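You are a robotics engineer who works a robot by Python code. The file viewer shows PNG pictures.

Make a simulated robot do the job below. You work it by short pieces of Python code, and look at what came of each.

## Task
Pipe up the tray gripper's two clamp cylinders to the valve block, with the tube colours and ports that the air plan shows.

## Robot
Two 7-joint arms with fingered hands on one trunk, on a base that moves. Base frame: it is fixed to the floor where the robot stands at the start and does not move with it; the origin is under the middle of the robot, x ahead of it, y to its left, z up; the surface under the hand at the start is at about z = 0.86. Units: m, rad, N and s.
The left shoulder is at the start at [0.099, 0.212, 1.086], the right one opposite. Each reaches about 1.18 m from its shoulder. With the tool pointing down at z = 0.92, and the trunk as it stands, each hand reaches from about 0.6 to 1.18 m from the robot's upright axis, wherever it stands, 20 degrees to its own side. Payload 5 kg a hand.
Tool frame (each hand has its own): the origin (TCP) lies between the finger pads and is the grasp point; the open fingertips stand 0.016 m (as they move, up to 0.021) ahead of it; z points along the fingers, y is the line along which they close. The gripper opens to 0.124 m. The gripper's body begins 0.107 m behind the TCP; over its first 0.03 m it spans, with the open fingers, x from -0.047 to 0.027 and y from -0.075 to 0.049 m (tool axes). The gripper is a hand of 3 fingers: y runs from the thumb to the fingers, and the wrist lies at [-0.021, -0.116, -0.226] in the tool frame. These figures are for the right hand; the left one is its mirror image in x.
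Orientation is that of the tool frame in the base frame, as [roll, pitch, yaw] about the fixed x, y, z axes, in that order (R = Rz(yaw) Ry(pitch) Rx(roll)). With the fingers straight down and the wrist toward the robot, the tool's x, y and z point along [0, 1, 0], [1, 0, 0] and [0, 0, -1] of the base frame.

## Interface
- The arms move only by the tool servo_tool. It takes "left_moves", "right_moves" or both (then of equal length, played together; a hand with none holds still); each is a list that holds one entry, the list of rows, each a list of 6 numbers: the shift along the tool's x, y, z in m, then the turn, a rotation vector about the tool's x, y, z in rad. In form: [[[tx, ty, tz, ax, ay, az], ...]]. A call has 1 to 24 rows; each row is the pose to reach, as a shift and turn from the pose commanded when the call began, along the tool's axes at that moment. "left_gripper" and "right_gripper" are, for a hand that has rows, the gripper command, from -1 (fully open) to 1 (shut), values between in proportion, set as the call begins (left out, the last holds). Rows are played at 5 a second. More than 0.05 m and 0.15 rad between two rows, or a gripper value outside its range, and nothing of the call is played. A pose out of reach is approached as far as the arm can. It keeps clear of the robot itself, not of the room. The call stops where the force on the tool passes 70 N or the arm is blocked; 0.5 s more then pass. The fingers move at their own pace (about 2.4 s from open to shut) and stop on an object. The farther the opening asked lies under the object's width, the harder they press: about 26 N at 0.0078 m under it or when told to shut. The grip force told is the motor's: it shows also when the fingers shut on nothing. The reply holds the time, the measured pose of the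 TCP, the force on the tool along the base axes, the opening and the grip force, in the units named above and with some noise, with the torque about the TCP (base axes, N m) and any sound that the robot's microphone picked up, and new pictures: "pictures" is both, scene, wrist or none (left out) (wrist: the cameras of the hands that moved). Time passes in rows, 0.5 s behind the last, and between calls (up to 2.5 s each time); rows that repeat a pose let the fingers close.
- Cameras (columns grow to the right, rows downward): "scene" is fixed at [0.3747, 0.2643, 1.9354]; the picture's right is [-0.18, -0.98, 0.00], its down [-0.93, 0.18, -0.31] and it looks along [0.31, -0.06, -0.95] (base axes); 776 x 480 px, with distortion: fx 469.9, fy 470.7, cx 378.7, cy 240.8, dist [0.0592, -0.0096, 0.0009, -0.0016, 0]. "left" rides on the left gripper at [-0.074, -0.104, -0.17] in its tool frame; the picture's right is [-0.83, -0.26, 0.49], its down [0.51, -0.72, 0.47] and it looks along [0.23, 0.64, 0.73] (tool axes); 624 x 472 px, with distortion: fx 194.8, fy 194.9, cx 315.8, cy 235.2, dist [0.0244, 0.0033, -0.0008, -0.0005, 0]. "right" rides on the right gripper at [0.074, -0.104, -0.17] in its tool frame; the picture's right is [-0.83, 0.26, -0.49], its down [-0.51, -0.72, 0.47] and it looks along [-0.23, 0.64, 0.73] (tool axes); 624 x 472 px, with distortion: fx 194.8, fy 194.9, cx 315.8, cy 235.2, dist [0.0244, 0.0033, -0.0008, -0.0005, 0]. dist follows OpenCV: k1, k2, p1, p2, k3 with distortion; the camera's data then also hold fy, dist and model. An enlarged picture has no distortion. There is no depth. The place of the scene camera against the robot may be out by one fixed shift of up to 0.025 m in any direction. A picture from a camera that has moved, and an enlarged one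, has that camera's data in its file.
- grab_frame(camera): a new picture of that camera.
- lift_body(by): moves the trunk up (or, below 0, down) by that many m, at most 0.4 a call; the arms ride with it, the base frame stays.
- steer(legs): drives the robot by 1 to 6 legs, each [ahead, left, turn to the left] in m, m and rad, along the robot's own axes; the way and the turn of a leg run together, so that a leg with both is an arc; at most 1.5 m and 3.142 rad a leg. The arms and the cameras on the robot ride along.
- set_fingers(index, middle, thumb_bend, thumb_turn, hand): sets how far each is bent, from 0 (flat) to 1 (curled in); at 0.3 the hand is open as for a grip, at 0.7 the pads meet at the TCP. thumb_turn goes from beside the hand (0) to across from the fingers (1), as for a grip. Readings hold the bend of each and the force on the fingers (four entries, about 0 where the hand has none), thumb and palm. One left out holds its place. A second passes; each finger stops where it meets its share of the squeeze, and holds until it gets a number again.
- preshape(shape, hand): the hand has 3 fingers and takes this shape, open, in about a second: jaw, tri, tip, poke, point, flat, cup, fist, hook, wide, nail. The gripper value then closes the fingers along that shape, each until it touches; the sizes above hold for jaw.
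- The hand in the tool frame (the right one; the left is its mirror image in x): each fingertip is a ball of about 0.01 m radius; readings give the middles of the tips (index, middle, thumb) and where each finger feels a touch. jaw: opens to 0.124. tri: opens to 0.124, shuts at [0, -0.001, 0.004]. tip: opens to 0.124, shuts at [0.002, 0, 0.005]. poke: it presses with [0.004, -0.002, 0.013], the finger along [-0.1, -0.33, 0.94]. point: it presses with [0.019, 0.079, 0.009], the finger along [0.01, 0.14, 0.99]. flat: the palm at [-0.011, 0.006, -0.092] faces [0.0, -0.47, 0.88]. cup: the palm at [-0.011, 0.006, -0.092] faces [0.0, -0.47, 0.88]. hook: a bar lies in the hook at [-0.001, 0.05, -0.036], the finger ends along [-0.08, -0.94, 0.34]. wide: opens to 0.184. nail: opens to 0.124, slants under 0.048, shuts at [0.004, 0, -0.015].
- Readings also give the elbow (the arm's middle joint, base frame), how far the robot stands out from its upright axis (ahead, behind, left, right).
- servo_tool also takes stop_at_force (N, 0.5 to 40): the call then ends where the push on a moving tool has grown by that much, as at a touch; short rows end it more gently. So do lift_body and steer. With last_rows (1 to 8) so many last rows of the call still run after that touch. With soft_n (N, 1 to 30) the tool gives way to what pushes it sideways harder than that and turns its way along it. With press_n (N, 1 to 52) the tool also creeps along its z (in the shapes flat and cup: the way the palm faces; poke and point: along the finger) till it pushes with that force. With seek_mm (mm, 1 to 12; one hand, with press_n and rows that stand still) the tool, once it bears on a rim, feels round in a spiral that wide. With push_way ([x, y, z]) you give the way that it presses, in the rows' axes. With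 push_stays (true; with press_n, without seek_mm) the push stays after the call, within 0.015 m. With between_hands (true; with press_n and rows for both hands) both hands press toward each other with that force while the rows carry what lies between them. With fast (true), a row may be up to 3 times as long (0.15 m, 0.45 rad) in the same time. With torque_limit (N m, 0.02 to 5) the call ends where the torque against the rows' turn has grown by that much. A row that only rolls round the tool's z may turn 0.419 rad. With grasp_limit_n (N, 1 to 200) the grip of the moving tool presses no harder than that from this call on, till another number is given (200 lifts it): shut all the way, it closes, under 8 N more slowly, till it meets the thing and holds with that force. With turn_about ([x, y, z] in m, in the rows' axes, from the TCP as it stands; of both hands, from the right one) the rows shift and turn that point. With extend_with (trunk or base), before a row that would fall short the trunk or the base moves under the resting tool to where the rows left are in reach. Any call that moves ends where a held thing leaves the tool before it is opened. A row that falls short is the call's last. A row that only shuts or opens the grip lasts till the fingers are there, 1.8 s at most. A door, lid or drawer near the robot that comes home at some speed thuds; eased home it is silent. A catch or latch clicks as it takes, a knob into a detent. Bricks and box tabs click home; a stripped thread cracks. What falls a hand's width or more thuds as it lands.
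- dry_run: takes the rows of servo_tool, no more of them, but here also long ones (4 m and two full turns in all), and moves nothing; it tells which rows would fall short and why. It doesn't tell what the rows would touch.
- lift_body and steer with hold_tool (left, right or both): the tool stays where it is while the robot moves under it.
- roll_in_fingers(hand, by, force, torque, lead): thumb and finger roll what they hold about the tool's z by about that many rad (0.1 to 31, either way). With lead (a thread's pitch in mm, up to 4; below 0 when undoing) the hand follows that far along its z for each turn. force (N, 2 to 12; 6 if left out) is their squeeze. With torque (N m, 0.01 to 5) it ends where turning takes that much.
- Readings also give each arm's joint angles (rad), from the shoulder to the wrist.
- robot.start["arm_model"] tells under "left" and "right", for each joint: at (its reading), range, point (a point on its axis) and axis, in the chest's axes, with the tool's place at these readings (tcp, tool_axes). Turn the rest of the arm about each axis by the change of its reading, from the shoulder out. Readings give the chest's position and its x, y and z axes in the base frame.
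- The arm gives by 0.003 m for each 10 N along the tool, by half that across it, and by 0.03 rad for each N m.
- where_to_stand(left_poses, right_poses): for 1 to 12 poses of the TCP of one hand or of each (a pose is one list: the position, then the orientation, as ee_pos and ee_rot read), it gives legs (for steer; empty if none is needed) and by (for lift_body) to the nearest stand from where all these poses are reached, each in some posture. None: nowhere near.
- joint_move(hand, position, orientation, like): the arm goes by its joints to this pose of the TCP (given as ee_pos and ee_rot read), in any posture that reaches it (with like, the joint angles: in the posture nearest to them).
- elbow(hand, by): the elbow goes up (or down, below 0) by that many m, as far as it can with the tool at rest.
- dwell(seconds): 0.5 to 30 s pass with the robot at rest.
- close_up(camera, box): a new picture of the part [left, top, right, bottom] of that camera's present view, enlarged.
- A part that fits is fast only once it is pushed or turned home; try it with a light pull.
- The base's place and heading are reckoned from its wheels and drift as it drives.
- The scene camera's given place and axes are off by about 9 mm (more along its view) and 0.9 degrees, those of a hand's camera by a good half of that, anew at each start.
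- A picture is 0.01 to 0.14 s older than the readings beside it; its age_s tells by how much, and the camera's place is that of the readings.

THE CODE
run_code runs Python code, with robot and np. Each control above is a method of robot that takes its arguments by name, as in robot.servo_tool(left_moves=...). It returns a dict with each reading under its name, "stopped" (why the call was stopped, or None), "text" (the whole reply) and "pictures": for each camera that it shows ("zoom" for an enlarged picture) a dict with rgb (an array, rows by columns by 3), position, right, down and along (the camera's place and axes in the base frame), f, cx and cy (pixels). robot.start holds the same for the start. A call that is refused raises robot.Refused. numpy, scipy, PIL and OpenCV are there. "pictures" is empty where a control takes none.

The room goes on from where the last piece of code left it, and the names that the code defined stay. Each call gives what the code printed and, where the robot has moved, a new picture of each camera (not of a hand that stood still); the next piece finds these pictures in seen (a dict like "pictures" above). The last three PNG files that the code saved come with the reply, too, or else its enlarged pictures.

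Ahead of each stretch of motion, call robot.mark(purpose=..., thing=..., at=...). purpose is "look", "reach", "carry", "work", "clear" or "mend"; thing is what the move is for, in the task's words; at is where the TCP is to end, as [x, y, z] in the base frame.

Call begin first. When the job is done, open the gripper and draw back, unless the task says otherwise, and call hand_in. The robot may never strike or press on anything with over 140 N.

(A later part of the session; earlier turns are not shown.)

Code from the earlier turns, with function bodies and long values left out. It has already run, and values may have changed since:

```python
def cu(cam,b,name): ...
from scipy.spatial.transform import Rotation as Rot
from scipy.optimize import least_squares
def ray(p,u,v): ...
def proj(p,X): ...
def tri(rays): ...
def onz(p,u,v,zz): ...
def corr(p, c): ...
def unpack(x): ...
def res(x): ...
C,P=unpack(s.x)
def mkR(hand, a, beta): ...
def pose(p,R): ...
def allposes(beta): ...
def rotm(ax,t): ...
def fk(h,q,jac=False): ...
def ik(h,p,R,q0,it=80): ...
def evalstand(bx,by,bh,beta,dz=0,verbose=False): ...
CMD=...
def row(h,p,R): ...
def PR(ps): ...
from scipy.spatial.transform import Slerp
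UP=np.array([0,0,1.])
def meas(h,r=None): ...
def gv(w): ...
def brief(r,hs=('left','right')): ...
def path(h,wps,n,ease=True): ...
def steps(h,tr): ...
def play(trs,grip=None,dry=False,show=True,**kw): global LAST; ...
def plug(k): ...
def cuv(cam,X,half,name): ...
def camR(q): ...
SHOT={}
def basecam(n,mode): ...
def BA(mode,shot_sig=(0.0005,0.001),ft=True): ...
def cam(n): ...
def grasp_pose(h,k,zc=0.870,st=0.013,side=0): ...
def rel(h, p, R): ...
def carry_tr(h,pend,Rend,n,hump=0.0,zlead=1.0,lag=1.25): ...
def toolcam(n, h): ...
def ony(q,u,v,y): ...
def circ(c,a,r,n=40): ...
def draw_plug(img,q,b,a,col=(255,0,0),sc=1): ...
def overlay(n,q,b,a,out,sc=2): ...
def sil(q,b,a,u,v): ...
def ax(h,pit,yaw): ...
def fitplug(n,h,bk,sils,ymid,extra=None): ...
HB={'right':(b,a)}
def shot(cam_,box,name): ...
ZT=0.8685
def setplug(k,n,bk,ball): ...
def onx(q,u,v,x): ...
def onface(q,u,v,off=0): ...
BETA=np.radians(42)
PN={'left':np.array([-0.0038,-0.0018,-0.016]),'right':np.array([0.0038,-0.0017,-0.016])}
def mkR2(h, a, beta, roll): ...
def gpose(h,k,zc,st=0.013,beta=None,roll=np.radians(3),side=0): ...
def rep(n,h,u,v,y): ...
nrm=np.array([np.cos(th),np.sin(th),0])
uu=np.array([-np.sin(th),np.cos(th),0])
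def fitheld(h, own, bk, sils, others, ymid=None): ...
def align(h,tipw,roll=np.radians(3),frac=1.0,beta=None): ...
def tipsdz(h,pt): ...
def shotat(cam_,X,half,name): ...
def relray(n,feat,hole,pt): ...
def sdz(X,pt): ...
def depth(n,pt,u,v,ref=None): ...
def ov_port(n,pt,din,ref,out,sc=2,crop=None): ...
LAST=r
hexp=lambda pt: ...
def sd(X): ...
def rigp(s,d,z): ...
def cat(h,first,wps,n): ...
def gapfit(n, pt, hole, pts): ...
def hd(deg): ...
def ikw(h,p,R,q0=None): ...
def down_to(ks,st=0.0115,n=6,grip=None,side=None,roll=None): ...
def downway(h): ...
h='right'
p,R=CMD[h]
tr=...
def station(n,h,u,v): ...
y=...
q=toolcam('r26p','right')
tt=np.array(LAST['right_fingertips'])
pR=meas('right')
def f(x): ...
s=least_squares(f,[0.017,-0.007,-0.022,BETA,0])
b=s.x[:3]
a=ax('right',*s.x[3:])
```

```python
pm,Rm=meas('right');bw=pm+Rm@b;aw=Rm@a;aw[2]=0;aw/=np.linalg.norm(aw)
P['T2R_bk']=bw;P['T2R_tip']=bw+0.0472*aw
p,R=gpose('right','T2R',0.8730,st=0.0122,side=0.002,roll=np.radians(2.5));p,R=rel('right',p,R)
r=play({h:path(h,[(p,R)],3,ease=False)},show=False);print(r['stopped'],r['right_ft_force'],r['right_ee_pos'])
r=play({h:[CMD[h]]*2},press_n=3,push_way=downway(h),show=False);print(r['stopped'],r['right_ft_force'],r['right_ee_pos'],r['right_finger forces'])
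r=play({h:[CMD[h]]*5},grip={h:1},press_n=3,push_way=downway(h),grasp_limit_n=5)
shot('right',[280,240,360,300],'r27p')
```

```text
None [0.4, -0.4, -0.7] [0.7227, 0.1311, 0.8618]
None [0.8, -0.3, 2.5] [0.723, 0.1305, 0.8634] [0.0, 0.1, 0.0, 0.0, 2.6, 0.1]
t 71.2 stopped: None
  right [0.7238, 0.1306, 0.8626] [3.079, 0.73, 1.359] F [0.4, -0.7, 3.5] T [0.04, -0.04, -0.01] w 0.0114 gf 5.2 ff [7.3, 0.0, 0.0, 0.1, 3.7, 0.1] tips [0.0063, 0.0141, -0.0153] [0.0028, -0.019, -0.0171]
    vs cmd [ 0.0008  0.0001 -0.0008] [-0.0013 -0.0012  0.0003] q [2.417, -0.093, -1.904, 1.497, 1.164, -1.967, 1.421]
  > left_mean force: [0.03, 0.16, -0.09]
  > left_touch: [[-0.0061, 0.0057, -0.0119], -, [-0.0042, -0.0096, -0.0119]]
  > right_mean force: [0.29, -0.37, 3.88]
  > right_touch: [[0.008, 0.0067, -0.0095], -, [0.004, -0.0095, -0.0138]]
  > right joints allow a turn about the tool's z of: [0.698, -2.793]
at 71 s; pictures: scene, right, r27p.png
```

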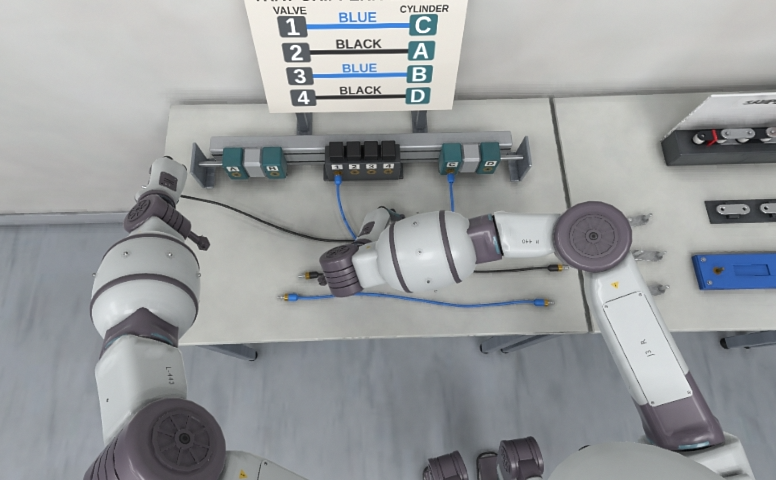

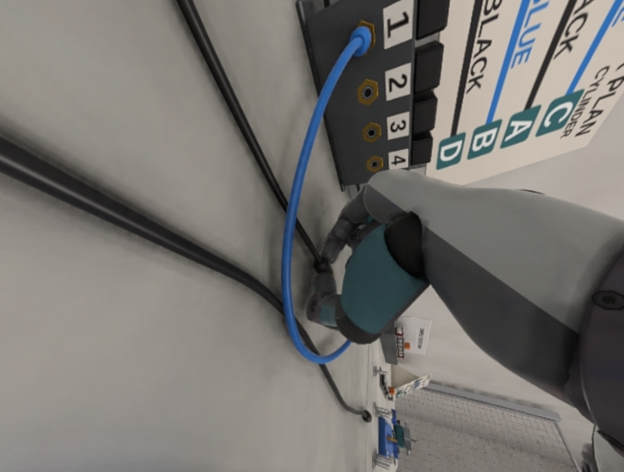

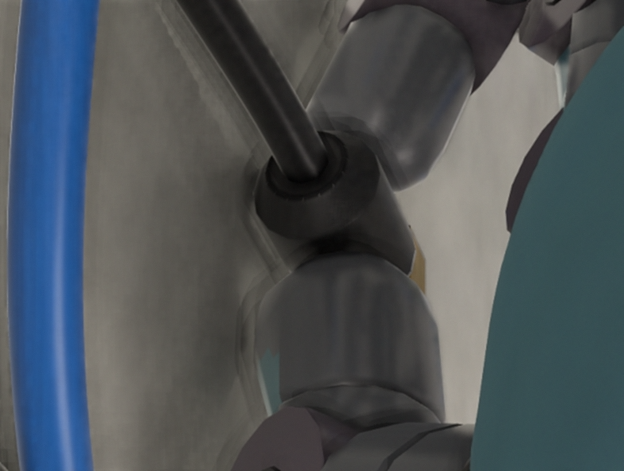

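```python
print('jaw front bottom',sd(onz(cam('sAB'),143,410,0.864)),'top',[sd(onz(cam('sAB'),68,320,z)) for z in(0.95,0.97,0.99)])
def slerp(R0,R1,f):return Slerp([0,1],Rot.from_matrix([R0,R1]))(f).as_matrix()
ROLL={'left':np.radians(3),'right':np.radians(24)}
trs={}
h='right';p,R=CMD[h];R2=mkR2(h,nrm,BETA,ROLL[h])
Rm=slerp(R,R2,0.45)
trs[h]=cat(h,[(p+UP*d,R) for d in(0.004,0.011)],[(rigp(-0.045,-0.122,0.925)-Rm@PN[h],Rm),(rigp(0.02,-0.062,0.928)-R2@PN[h],R2)],17)
h='left';p,R=CMD[h];R2=mkR2(h,nrm,BETA,ROLL[h]);Rm=slerp(R,R2,0.5)
trs[h]=path(h,[(rigp(0.385,-0.115,0.96)-Rm@PN[h],Rm),(rigp(0.30,-0.062,0.928)-R2@PN[h],R2)],19)
play(trs,dry=True)
print([round(np.linalg.norm((a[0]+a[1]@PN['left'])-(b[0]+b[1]@PN['right'])),3) for a,b in zip(trs['left'],trs['right'])])
for h,pt in(('left','A'),('right','2')):
    R2=mkR2(h,nrm,BETA,ROLL[h]);print(h,ikw(h,P[pt]-0.015*nrm-R2@PN[h],R2))
```

```text
jaw front bottom [ 0.3917 -0.0097  0.864 ] top [array([ 0.3909, -0.0114,  0.95  ]), array([ 0.3827, -0.0215,  0.97  ]), array([ 0.3745, -0.0317,  0.99  ])]
{'right': array([0.013, 0.12 ]), 'left': array([0.014, 0.088])}
every row is in reach
left fingertips at the last pose, as now bent (base frame): [[0.874, 0.489, 0.925], [0.853, 0.511, 0.979], [0.879, 0.52, 0.926]]
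right fingertips at the last pose, as now bent (base frame): [[0.83, 0.244, 0.932], [0.804, 0.211, 0.971], [0.825, 0.214, 0.922]]
[np.float64(0.548), np.float64(0.541), np.float64(0.531), np.float64(0.519), np.float64(0.505), np.float64(0.491), np.float64(0.475), np.float64(0.459), np.float64(0.442), np.float64(0.425), np.float64(0.408), np.float64(0.389), np.float64(0.371), np.float64(0.352), np.float64(0.334), np.float64(0.317), np.float64(0.302), np.float64(0.29), np.float64(0.28)]
left (array([-0.58,  2.2 ,  0.86,  1.01, -0.16,  1.05,  0.71]), np.float64(0.0), 1, np.float64(0.37), array([0.39, 0.58, 1.17]))
right (array([ 2.16,  0.34, -1.64,  1.61,  0.45, -0.5 ,  0.47]), np.float64(0.0), 1, np.float64(0.75), array([ 0.56, -0.34,  1.06]))
at 71 s; pictures: scene
```

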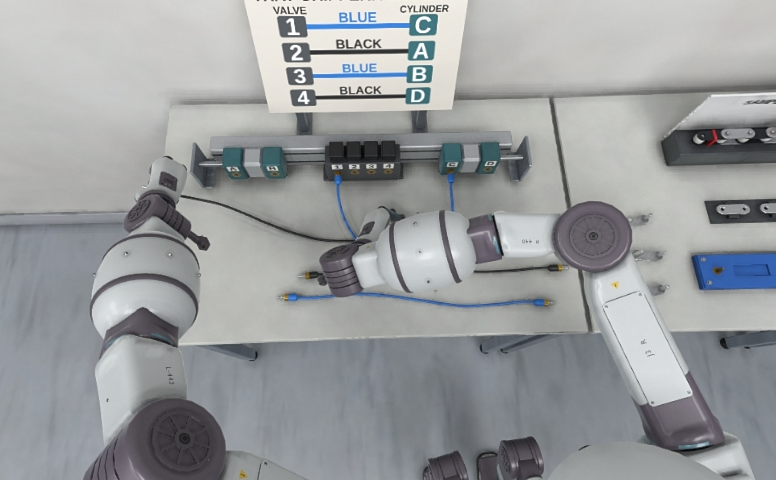

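```python
robot.mark(purpose='carry',thing='black tube to cylinder port A and valve port 2',at=list(map(float,P['2']-0.02*nrm)))
r=play(trs,grasp_limit_n=18)
shot('left',[275,240,355,300],'l28p');shot('right',[280,240,360,300],'r28p');shot('scene',[205,150,405,275],'s28')
```

```text
t 75.6 stopped: None
  right [0.8438, 0.233, 0.9175] [2.607, 0.66, 2.627] F [0.2, -0.5, -1.2] T [-0.04, 0.04, 0.02] w 0.008 gf 8.1 ff [10.3, 0.1, 0.0, 0.0, 10.5, 0.1] tips [0.0062, 0.0135, -0.0136] [0.0029, -0.017, -0.0156]
    vs cmd [ 0.0002  0.0007 -0.0027] [-0.0047  0.      0.0007] q [2.368, 0.33, -1.862, 1.733, 0.279, -0.536, 0.871]
  left [0.8871, 0.5001, 0.9183] [3.073, -0.74, -0.116] F [0.2, -0.8, -0.4] T [-0.02, -0.03, 0.02] w 0.0076 gf 8.2 ff [8.3, 0.0, 0.0, 0.0, 8.3, 0.0] tips [-0.0058, 0.0123, -0.0137] [-0.0033, -0.0178, -0.0161]
    vs cmd [-0.0019 -0.0007 -0.0005] [ 0.0004 -0.0083  0.0055] q [-0.225, 2.381, 0.096, 1.192, 0.504, 1.045, 0.332]
  > left_touch: [[-0.0038, 0.0052, -0.0109], -, [-0.0023, -0.0107, -0.0097]]
  > right_touch: [[0.0024, 0.0072, -0.0084], -, [-0.0003, -0.01, -0.0085]]
  > left joints allow a turn about the tool's z of: [3.665, -1.222]
  > right joints allow a turn about the tool's z of: [2.793, -2.618]
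at 76 s; pictures: scene, right, left, l28p.png, r28p.png, s28.png
```

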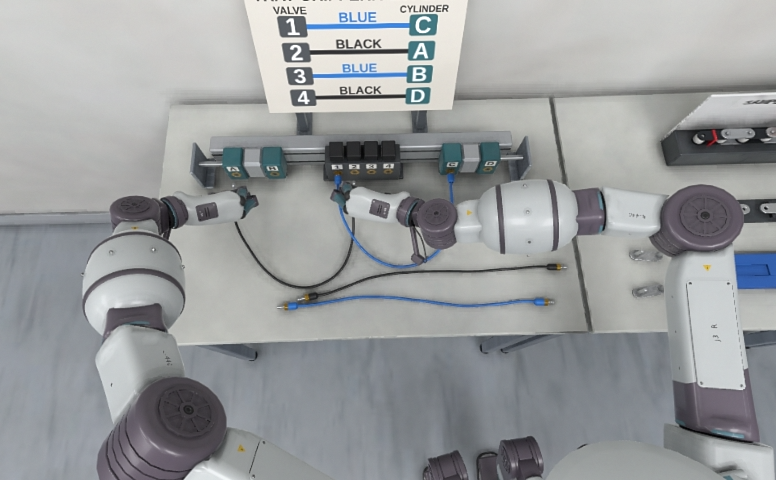

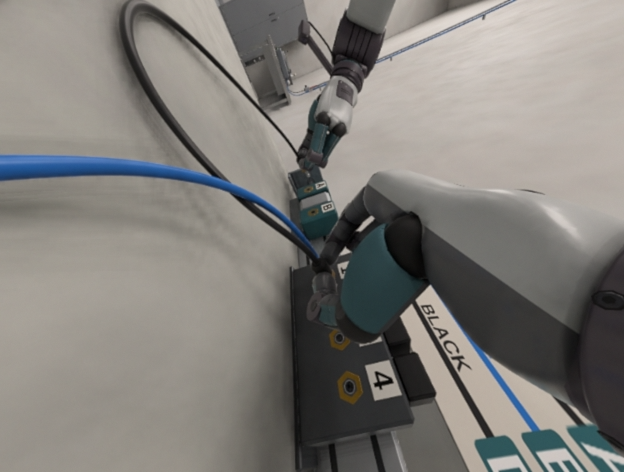

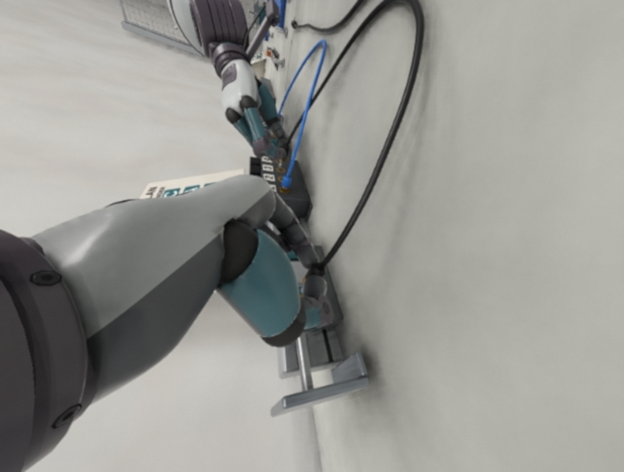

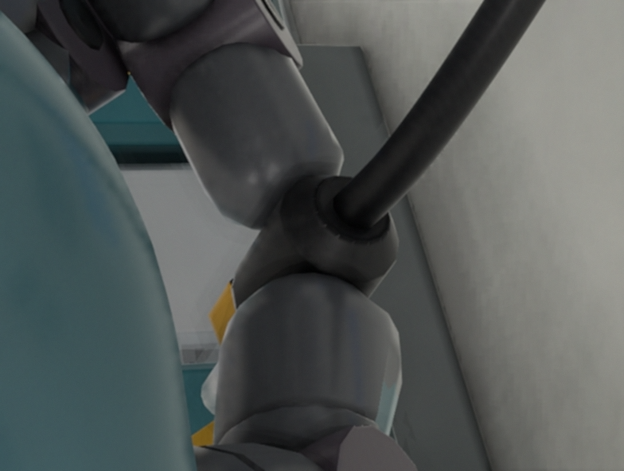

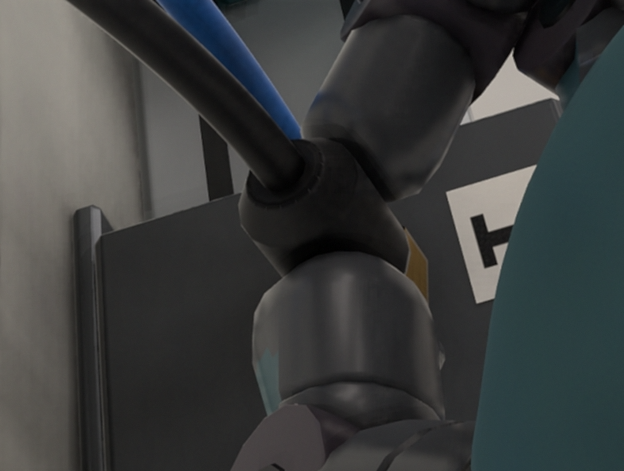

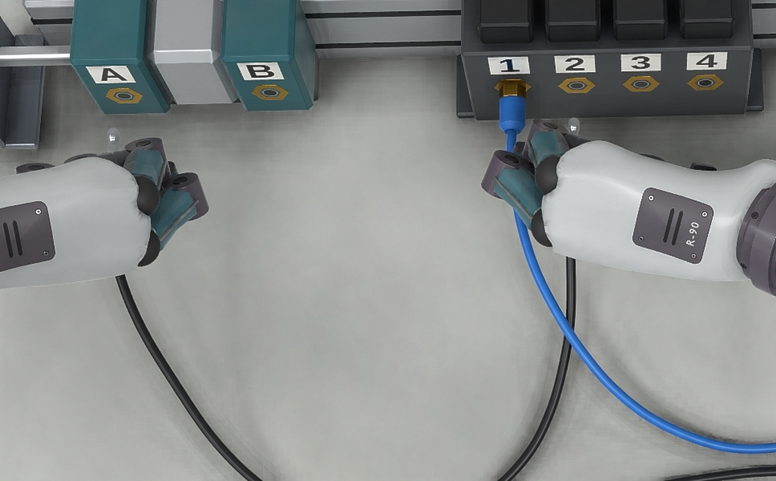

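```python
def pinw(h):p,R=meas(h);return p+R@PN[h]
shotat('left',pinw('right')+0.02*nrm,30,'l28o');shotat('right',pinw('left')+0.02*nrm,30,'r28o')
```

```text
at 76 s; pictures: l28o.png, r28o.png
```

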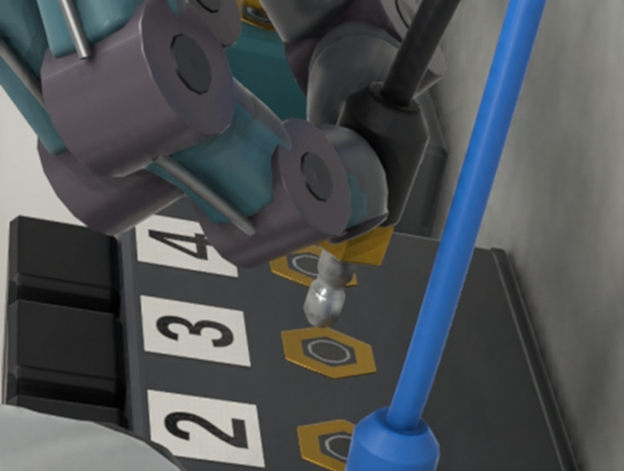

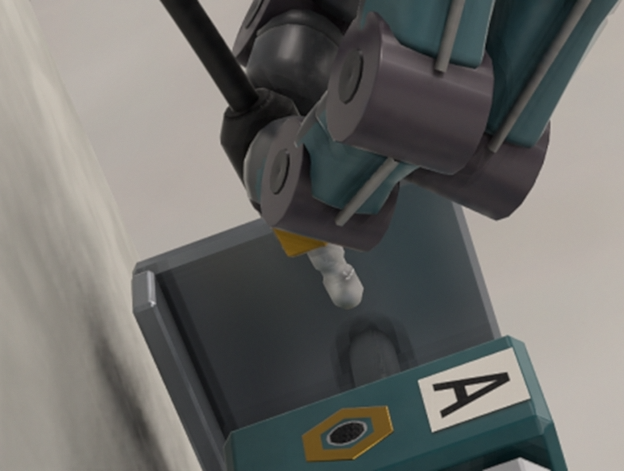

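```python
def refcam(n,pt,hole):
    q=dict(cam(n));d=proj(q,P[pt])[0]-np.array(hole);q['cx']-=d[0];q['cy']-=d[1];print(' ',n,'shift',d.round(1));return q
OFF={}
def fitheld(h,own,bk,sils,others,pt):
    # others: (camera dict, 'bk'|'ball', u, v, sigma); OFF = true tool place minus its reading
    q=toolcam(own,h);p,R=SHOT[own][2];t=np.array(LAST[h+'_fingertips']);m=(t[0]+t[2])/2
    def f(x):
        b=x[:3];a=ax(h,x[3],x[4]);off=x[5:8]
        r=list((proj(q,b)[0]-bk)/2.5)+[(sil(q,b,a,u,v)-0.0080)/0.0003 for u,v in sils]
        st=(m-b)@a;r+=[((b+st*a)[1]-m[1])/0.0006,x[4]/0.06,(x[3]-BETA)/0.2]+list(off/0.0012)
        for c,k,u,v,sg in others:
            X=p+off+R@(b+(0.0430 if k=='ball' else 0)*a);r+=list((proj(c,X)[0]-[u,v])/sg)
        return r
    s=least_squares(f,[0.016*(1 if h=='right' else -1),0,-0.022,BETA,0,0,0,0]);b=s.x[:3];a=ax(h,*s.x[3:5])
    dn=np.array([-np.sign(a[0])*np.sin(BETA),0,np.cos(BETA)]);aw=R@a;OFF[h]=s.x[5:]
    print(h,'bk',b,'pitch,yaw',np.degrees(s.x[3:5]).round(1),'station',round((m-b)@a,4),'below',round((b+((m-b)@a)*a-m)@dn,4),'off',s.x[5:]);print('  res',np.round(s.fun,1))
    print('  tip vs port',sdz(p+OFF[h]+R@(b+0.0472*a),pt),'axis yaw,elev',np.degrees([np.arcsin(aw@uu),np.arcsin(aw[2])]).round(1))
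    HB[h]=(b,a)
sA=refcam('s28','A',(124,96));s2=refcam('s28','2',(576,86));rA=refcam('r28o','A',(346,432));l3=refcam('l28o','3',(328,351))
fitheld('left','l28p',(351,209),[(275,205),(237,272),(393,265),(370,296)],[(rA,'bk',246,104,3),(rA,'ball',343,289,2),(sA,'ball',113,135,0.8)],'A')
fitheld('right','r28p',(283,172),[(247,232),(281,275),(363,165),(403,228)],[(l3,'bk',396,98,3),(l3,'ball',323,306,2),(s2,'ball',573,125,0.8)],'2')
```

```text
s28 shift [-0.2 -0.1]
  s28 shift [ 0.4 -0.4]
  r28o shift [ 5.1 -3.5]
  l28o shift [2.9 0.6]
left bk [-0.0158 -0.0029 -0.0166] pitch,yaw [34.9 -1.4] station 0.0102 below 0.005 off [-0.      0.0007 -0.0005]
  res [-0.  -0.1  1.   0.1  0.7  0.3 -0.6 -0.4 -0.6 -0.   0.6 -0.4  0.2  0.1 -0.2 -0.5  0.5 -0.6]
  tip vs port [  2.  -26.4  10.2] axis yaw,elev [2.1 7.4]
right bk [ 0.0175 -0.002  -0.019 ] pitch,yaw [33.3  1.4] station 0.0133 below 0.0035 off [ 0.0005  0.0001 -0.0002]
  res [ 0.4 -0.2  0.2  0.4  1.1 -0.1  0.1  0.4 -0.8  0.4  0.1 -0.2 -0.2  0.1  0.1 -0.3 -0.1 -0.1]
  tip vs port [  1.7 -27.   10.5] axis yaw,elev [-2.1  8.6]
at 76 s; pictures: none, as the robot has not moved
```

```python
PT={'left':'A','right':'2'}
def preinsert(gap=0.005,frac=0.85,n=6,**kw):
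    trs={}
    for h,pt in PT.items():
        p,R=align(h,P[pt]-gap*nrm-OFF[h],roll=ROLL[h],frac=frac);p,R=rel(h,p,R)
        trs[h]=path(h,[(p-0.006*nrm+UP*0.001,R),(p,R)],n)
    r=play(trs,**kw)
    for h,pt in PT.items():
        p,R=meas(h);b,a=HB[h];print(h,'predicted tip',sdz(p+OFF[h]+R@(b+0.0472*a),pt))
    return r
r=preinsert()
shotat('left',P['2']-0.012*nrm,26,'l29o');shotat('right',P['A']-0.012*nrm,26,'r29o');shot('scene',[222,155,372,205],'s29')
```

```text
t 77.7 stopped: None
  left [0.9109, 0.4946, 0.9115] [3.078, -0.629, -0.155] F [-0.4, 0.7, 0.1] T [-0.01, -0.02, 0.0] w 0.0075 gf 8.3 ff [8.2, 0.1, 0.0, 0.1, 8.2, 0.0] tips [-0.0058, 0.0123, -0.0137] [-0.0032, -0.018, -0.0155]
    vs cmd [ 0.0018 -0.0016  0.0002] [ 0.0026 -0.0093  0.0016] q [-0.356, 2.403, 0.248, 1.014, 0.342, 1.154, 0.522]
  right [0.8635, 0.226, 0.9106] [2.641, 0.538, 2.68] F [0.0, -0.5, -0.4] T [-0.02, -0.03, 0.02] w 0.0083 gf 7.9 ff [7.6, 0.0, 0.0, 0.0, 7.6, 0.0] tips [0.0047, 0.0147, -0.0148] [0.0032, -0.0178, -0.0154]
    vs cmd [-0.0004 -0.0004 -0.0018] [ 0.0023 -0.0036  0.0027] q [2.416, 0.321, -1.922, 1.642, 0.438, -0.363, 0.86]
  > left_touch: [[-0.0025, 0.0049, -0.0089], -, [-0.0018, -0.0099, -0.01]]
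  > right_touch: [[0.0022, 0.007, -0.0081], -, [0.0005, -0.0095, -0.0092]]
  > left joints allow a turn about the tool's z of: [3.84, -1.396]
  > right joints allow a turn about the tool's z of: [2.443, -2.793]
left predicted tip [-0.4 -1.2  0.7]
right predicted tip [-1.2 -5.4  0.8]
at 78 s; pictures: scene, right, left, l29o.png, r29o.png, s29.png
```

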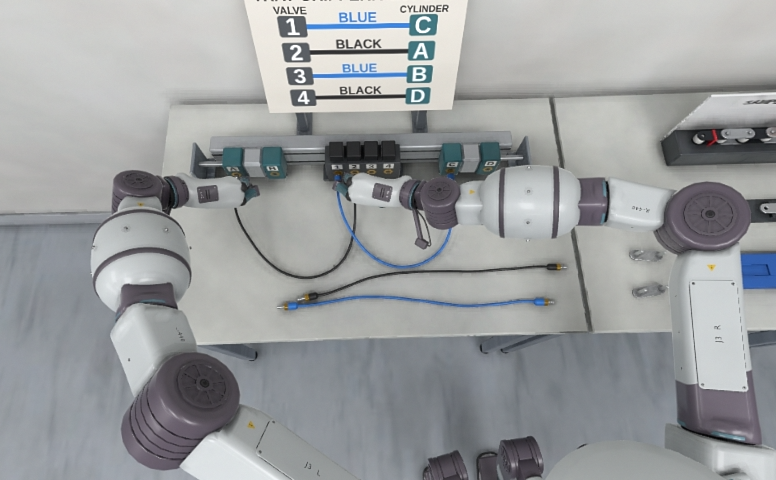

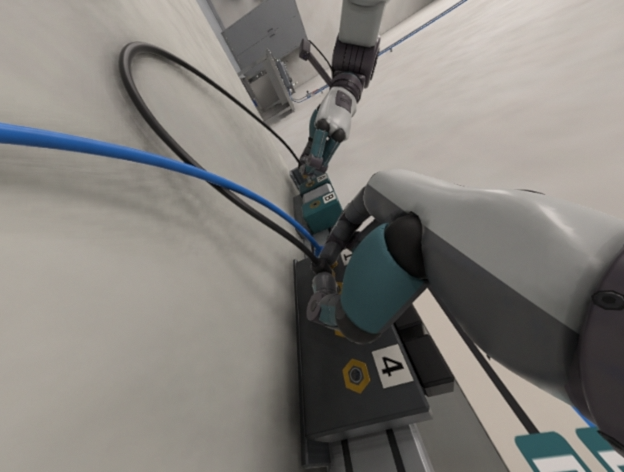

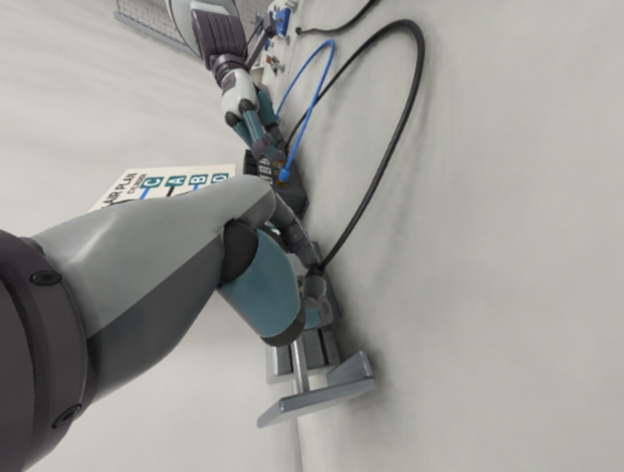

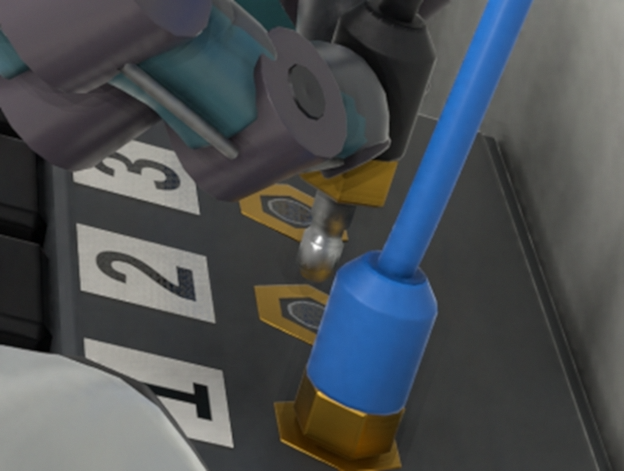

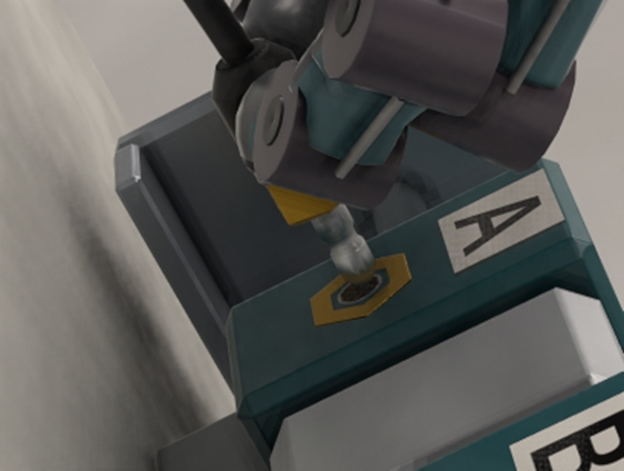

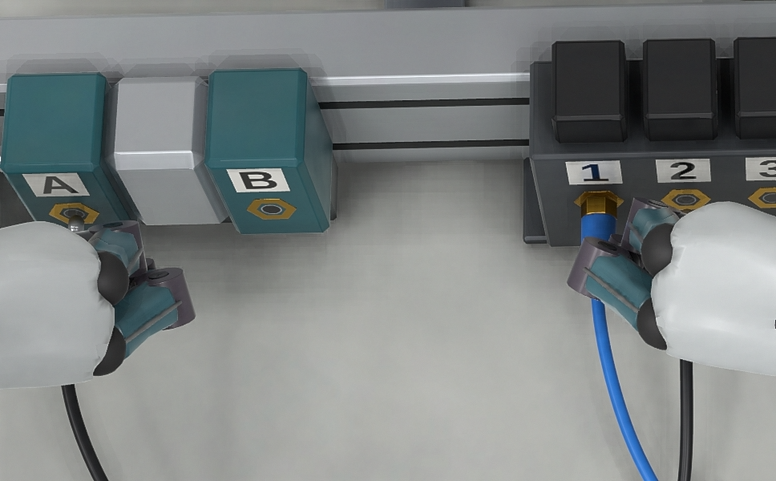

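```python
rA=refcam('r29o','A',(360,289));sA=refcam('s29','A',(74,214));l3=refcam('l29o','3',(292,212))
X,e=tri([ray(rA,351,256),ray(sA,76,224)]);print('left ball',sdz(X,'A'),np.round(e,4))
o,d=ray(l3,319,255)
for s_ in(-0.002,-0.001,0,0.001):
    t=((P['2']+s_*uu-o)@uu)/(d@uu);print('right ball',sdz(o+t*d,'2'))
print(proj(l3,P['2']))
shot('right',[280,240,360,300],'r29p');shot('right',[320,345,400,405],'r29q');shot('left',[275,240,355,300],'l29p')
print(proj(cam('r29q'),P['4']))
```

```text
r29o shift [  2.7 -11.1]
  s29 shift [-0.1 -0.3]
  l29o shift [-0.2 -7.1]
left ball [-1.6 -6.6  1.7] [0.0007 0.0007]
right ball [ -2.  -10.1   1.4]
right ball [ -1.  -10.6   1.7]
right ball [  0.  -11.    1.9]
right ball [  1.  -11.5   2.1]
[[313.2122 315.9167]]
[[283.2043 229.513 ]]
at 78 s; pictures: r29p.png, r29q.png, l29p.png
```

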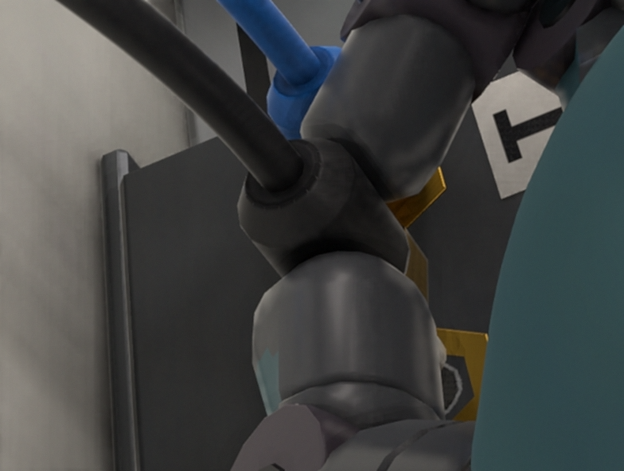

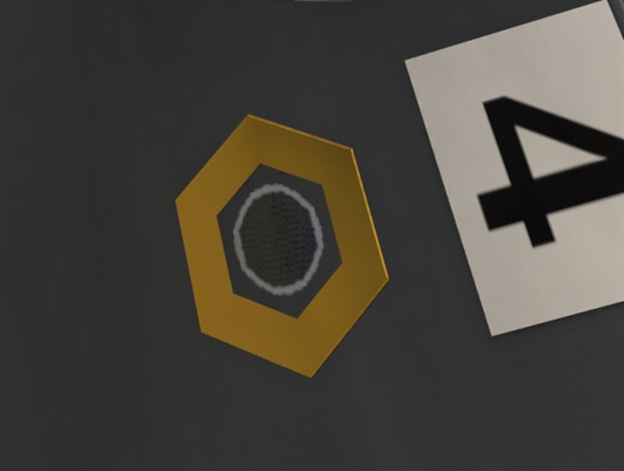

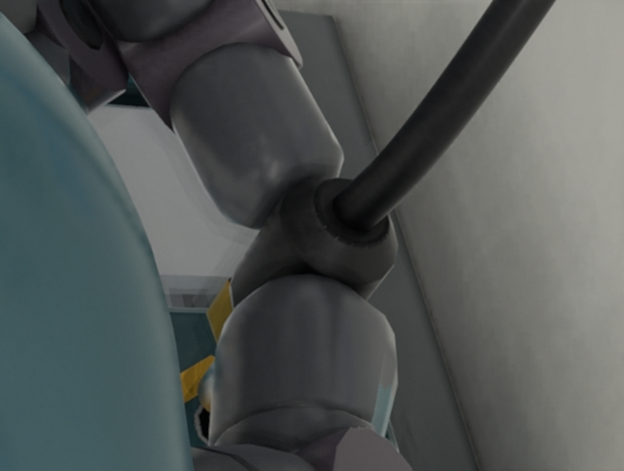

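```python
def feed(cor,adv,**kw):
    trs={h:[(CMD[h][0]+cor[h]*f+nrm*adv[h]*d,CMD[h][1]) for f,d in((0.9,0.1),(1,0.3),(1,0.55),(1,0.8),(1,1))] for h in cor}
    r=play(trs,stop_at_force=7,**kw);report();return r
def report():
    for h,pt in PT.items():
        p,R=meas(h);b,a=HB[h];Fv=np.array(LAST.get(h+'_mean force',LAST[h+'_ft_force']))
        print(h,'tip',sdz(p+OFF[h]+R@(b+0.0472*a),pt),'F s,d,z',np.round([Fv@uu,Fv@nrm,Fv[2]],1),'tips',[sdz(p+R@np.array(t),pt) for t in (LAST[h+'_fingertips'][0],LAST[h+'_fingertips'][2])])
robot.mark(purpose='work',thing='black tube plugs into ports A and 2',at=list(map(float,CMD['right'][0]+0.022*nrm)))
r=feed({'left':0.0012*uu-0.0013*UP,'right':0.0011*uu-0.0013*UP},{'left':0.010,'right':0.014},grasp_limit_n=22)
shotat('left',P['2']-0.012*nrm,26,'l30o');shotat('right',P['A']-0.012*nrm,26,'r30o')
```

```text
t 79.2 stopped: None
  left [0.9198, 0.4957, 0.9093] [3.078, -0.629, -0.155] F [-3.7, 1.7, 0.8] T [0.0, -0.03, 0.02] w 0.0075 gf 19.1 ff [13.1, 0.0, 0.0, 0.0, 13.8, 0.0] tips [-0.0058, 0.0123, -0.0137] [-0.0039, -0.0184, -0.0162]
    vs cmd [ 0.0007 -0.     -0.0007] [ 0.0026 -0.0093  0.0016] q [-0.389, 2.416, 0.26, 0.969, 0.351, 1.173, 0.525]
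  right [0.8762, 0.2257, 0.9114] [2.641, 0.538, 2.682] F [-2.2, 0.9, -1.3] T [-0.01, -0.01, -0.01] w 0.0087 gf 11.7 ff [9.0, 0.0, 0.1, 0.0, 9.4, 0.0] tips [0.0055, 0.0131, -0.0144] [0.0037, -0.018, -0.0162]
    vs cmd [-0.0017  0.0006  0.0003] [ 0.0023 -0.0036  0.0047] q [2.417, 0.311, -1.932, 1.604, 0.454, -0.333, 0.85]
  > left_touch: [[-0.0034, 0.0059, -0.0079], -, [-0.001, -0.0095, -0.0075]]
  > right_touch: [[0.0021, 0.0063, -0.0081], -, [0.0008, -0.0098, -0.0074]]
  > left joints allow a turn about the tool's z of: [6.283, -1.396]
  > right joints allow a turn about the tool's z of: [2.793, -2.967]
left tip [ 2.2  7.4 -1.5] F s,d,z [ 1.1 -3.9  0.8] tips [array([-13.8, -30.3,   2.4]), array([ 17.1, -29.4,   4. ])]
right tip [0.6 7.2 1.6] F s,d,z [ 0.5 -2.3 -1.3] tips [array([ 12.9, -27.7,   9.7]), array([-16.5, -27.8,  -0.9])]
at 79 s; pictures: scene, right, left, l30o.png, r30o.png
```

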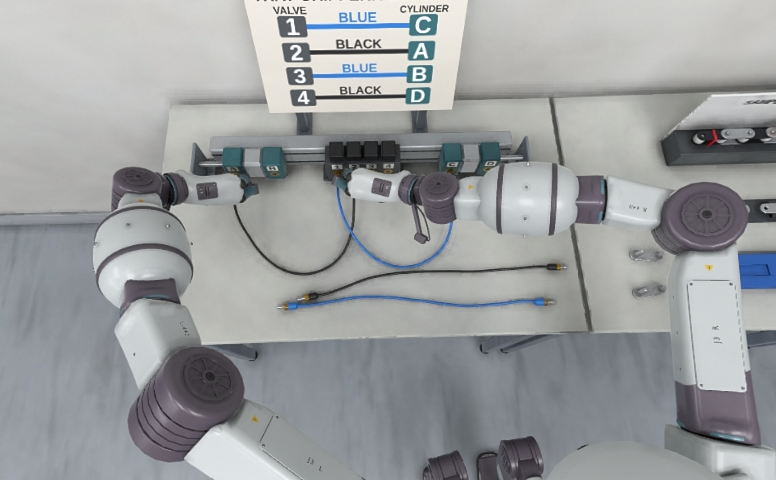

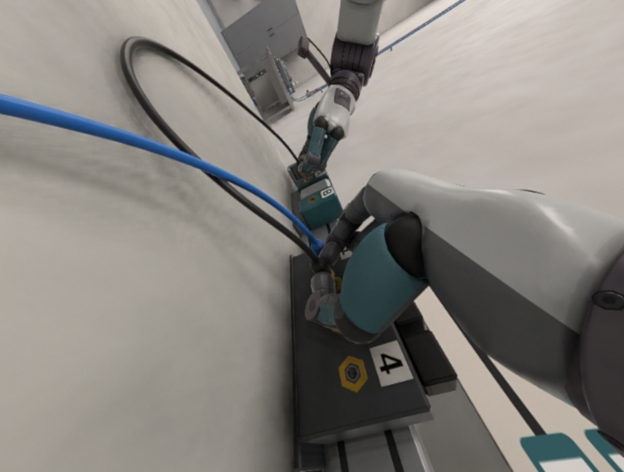

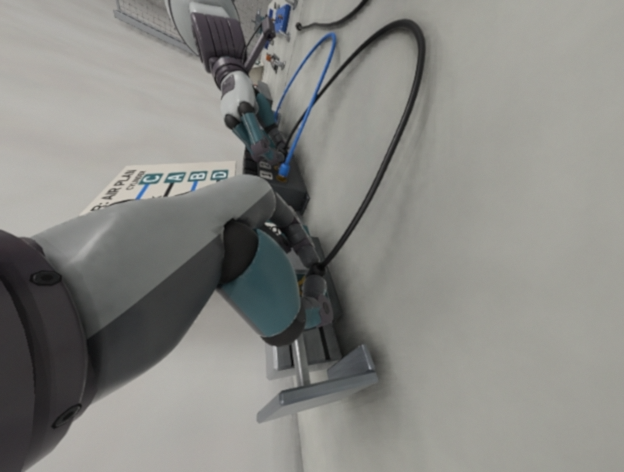

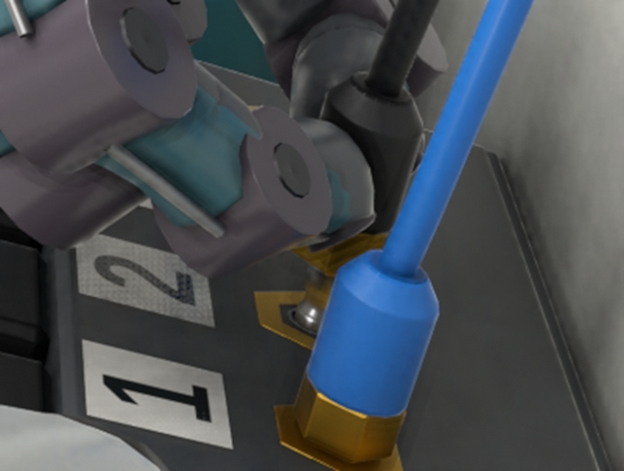

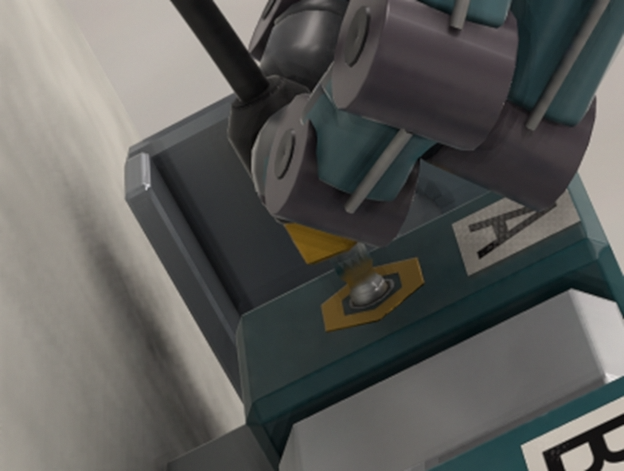

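```python
def heard(r):
    return [l for l in r['text'].split('\n') if 'heard' in l or 'stopped' in l]
for i,adv in enumerate((0.005,0.005,0.004)):
    trs={h:[(CMD[h][0]+nrm*adv*f,CMD[h][1]) for f in(0.5,1)] for h in PT}
    r=play(trs,show=False);print(i,heard(r),[r[h+'_finger forces'] for h in PT]);report()
    if r['stopped']:break
shotat('left',P['2']-0.012*nrm,26,'l31o');shotat('right',P['A']-0.012*nrm,26,'r31o');shot('left',[275,240,355,300],'l31p')
```

```text
0 [] [[18.8, 0.0, 0.0, 0.0, 20.5, 0.0], [17.5, 0.1, 0.1, 0.0, 19.2, 0.1]]
left tip [ 2.  10.5 -0.9] F s,d,z [ 1.8 -4.5  0.6] tips [array([-13.4, -28.4,   3.1]), array([ 16.7, -26.3,   4.4])]
right tip [-0.4 12.4  2.4] F s,d,z [-1.2 -3.5 -0.2] tips [array([ 12.6, -23.9,   9.6]), array([-17.4, -22.6,  -0.2])]
1 [] [[21.0, 0.0, 0.1, 0.1, 22.7, 0.1], [17.4, 0.0, 0.1, 0.0, 21.3, 0.0]]
left tip [ 2.8 14.1 -1.1] F s,d,z [ 1.3 -9.  -0.1] tips [array([-12.6, -24.8,   3.1]), array([ 17.1, -23.5,   3.4])]
right tip [-0.  14.2  1.9] F s,d,z [-2.9 -6.6 -1.9] tips [array([ 12.8, -22.1,   9.3]), array([-17.1, -20.8,  -0.6])]
2 [] [[20.7, 0.0, 0.0, 0.1, 23.9, 0.1], [18.6, 0.0, 0.1, 0.0, 21.0, 0.0]]
left tip [ 2.  18.6  0.4] F s,d,z [  1.8 -10.6   0.2] tips [array([-13.5, -20.3,   4.6]), array([ 16. , -19.5,   3.8])]
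right tip [ 0.3 16.9  3.2] F s,d,z [-1.4 -9.7 -1.7] tips [array([ 13. , -19.4,  10.6]), array([-17. , -19.2,   0.2])]
at 82 s; pictures: scene, right, left, l31o.png, r31o.png, l31p.png
```

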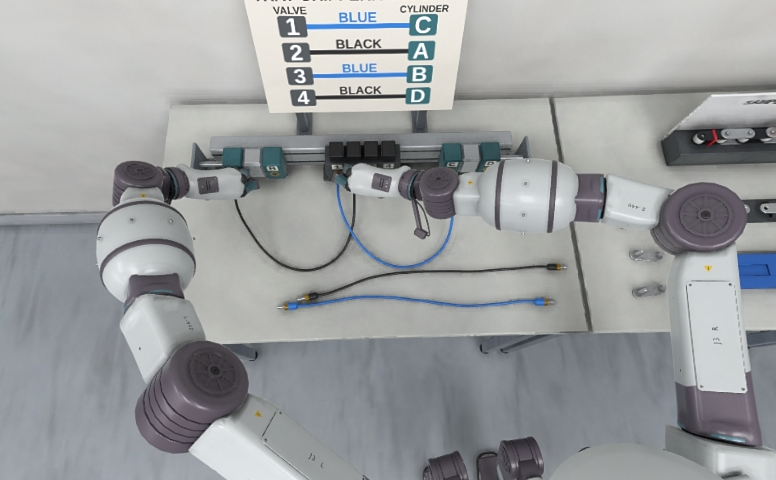

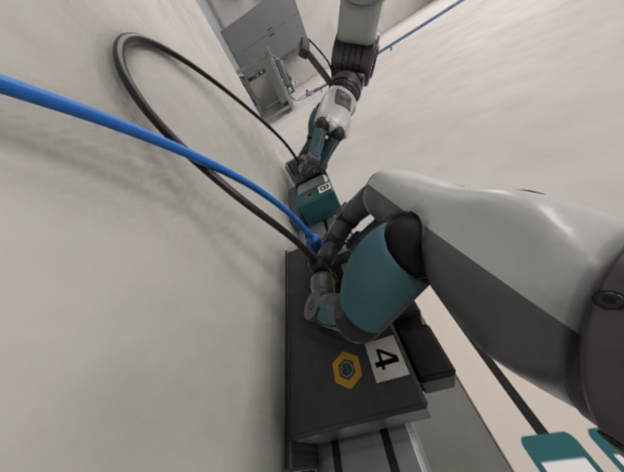

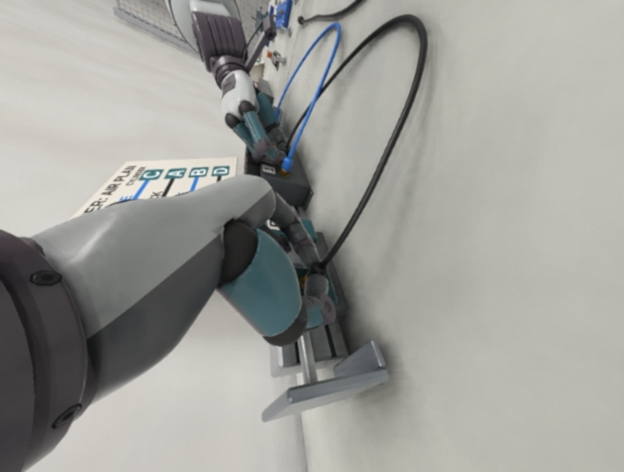

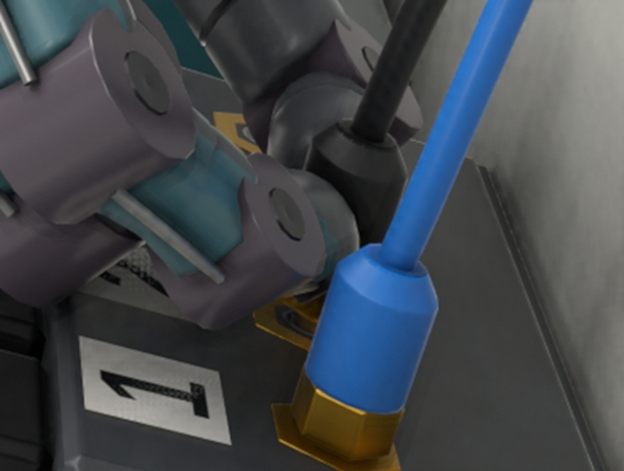

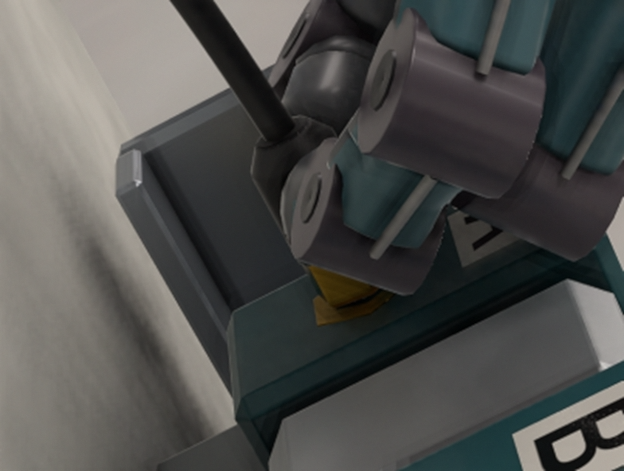

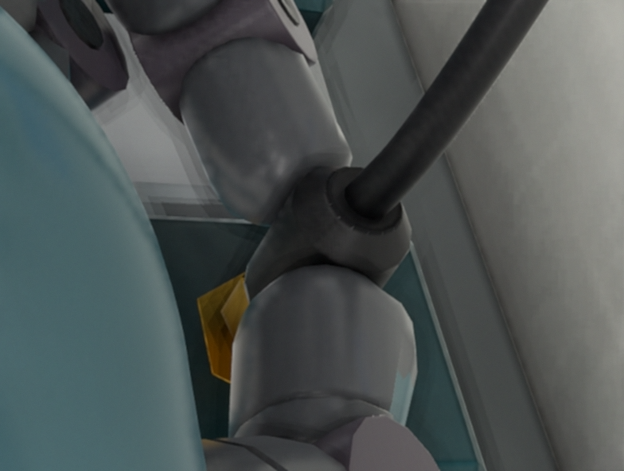

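```python
for i,adv in enumerate((0.003,0.003)):
    trs={h:[(CMD[h][0]+nrm*adv*f,CMD[h][1]) for f in(0.6,1)] for h in PT}
    r=play(trs,show=False);print(i,heard(r),[r[h+'_finger forces'] for h in PT]);report()
    if r['stopped']:break
shotat('left',P['2']-0.012*nrm,26,'l32o');shotat('right',P['A']-0.012*nrm,26,'r32o');shot('right',[280,240,360,300],'r32p')
```

```text
0 [] [[18.1, 0.0, 0.1, 0.1, 24.0, 0.0], [19.2, 0.0, 0.0, 0.0, 23.7, 0.0]]
left tip [ 2.  21.8  1. ] F s,d,z [ 3.1 -8.3 -0.6] tips [array([-13.6, -19. ,   3. ]), array([ 16.4, -17.5,   3.9])]
right tip [ 0.6 19.2  2.3] F s,d,z [ -4.3 -13.4   0.5] tips [array([ 13.1, -17.3,   8.7]), array([-16.7, -16.9,  -0.7])]
1 ['heard: snap'] [[21.4, 0.1, 0.0, 0.0, 26.3, 0.0], [18.5, 1.0, 0.0, 0.0, 22.9, 0.0]]
left tip [ 2.5 22.2  0.9] F s,d,z [  0.6 -13.5   1.9] tips [array([-13.2, -19.3,   2.6]), array([ 16.5, -17.3,   5.2])]
right tip [-1.1 19.7  2.1] F s,d,z [ -3.7 -10.7  -0.9] tips [array([ 11.5, -16.7,   8.4]), array([-18.3, -16.3,  -1. ])]
at 84 s; pictures: scene, right, l32o.png, r32o.png, r32p.png
```

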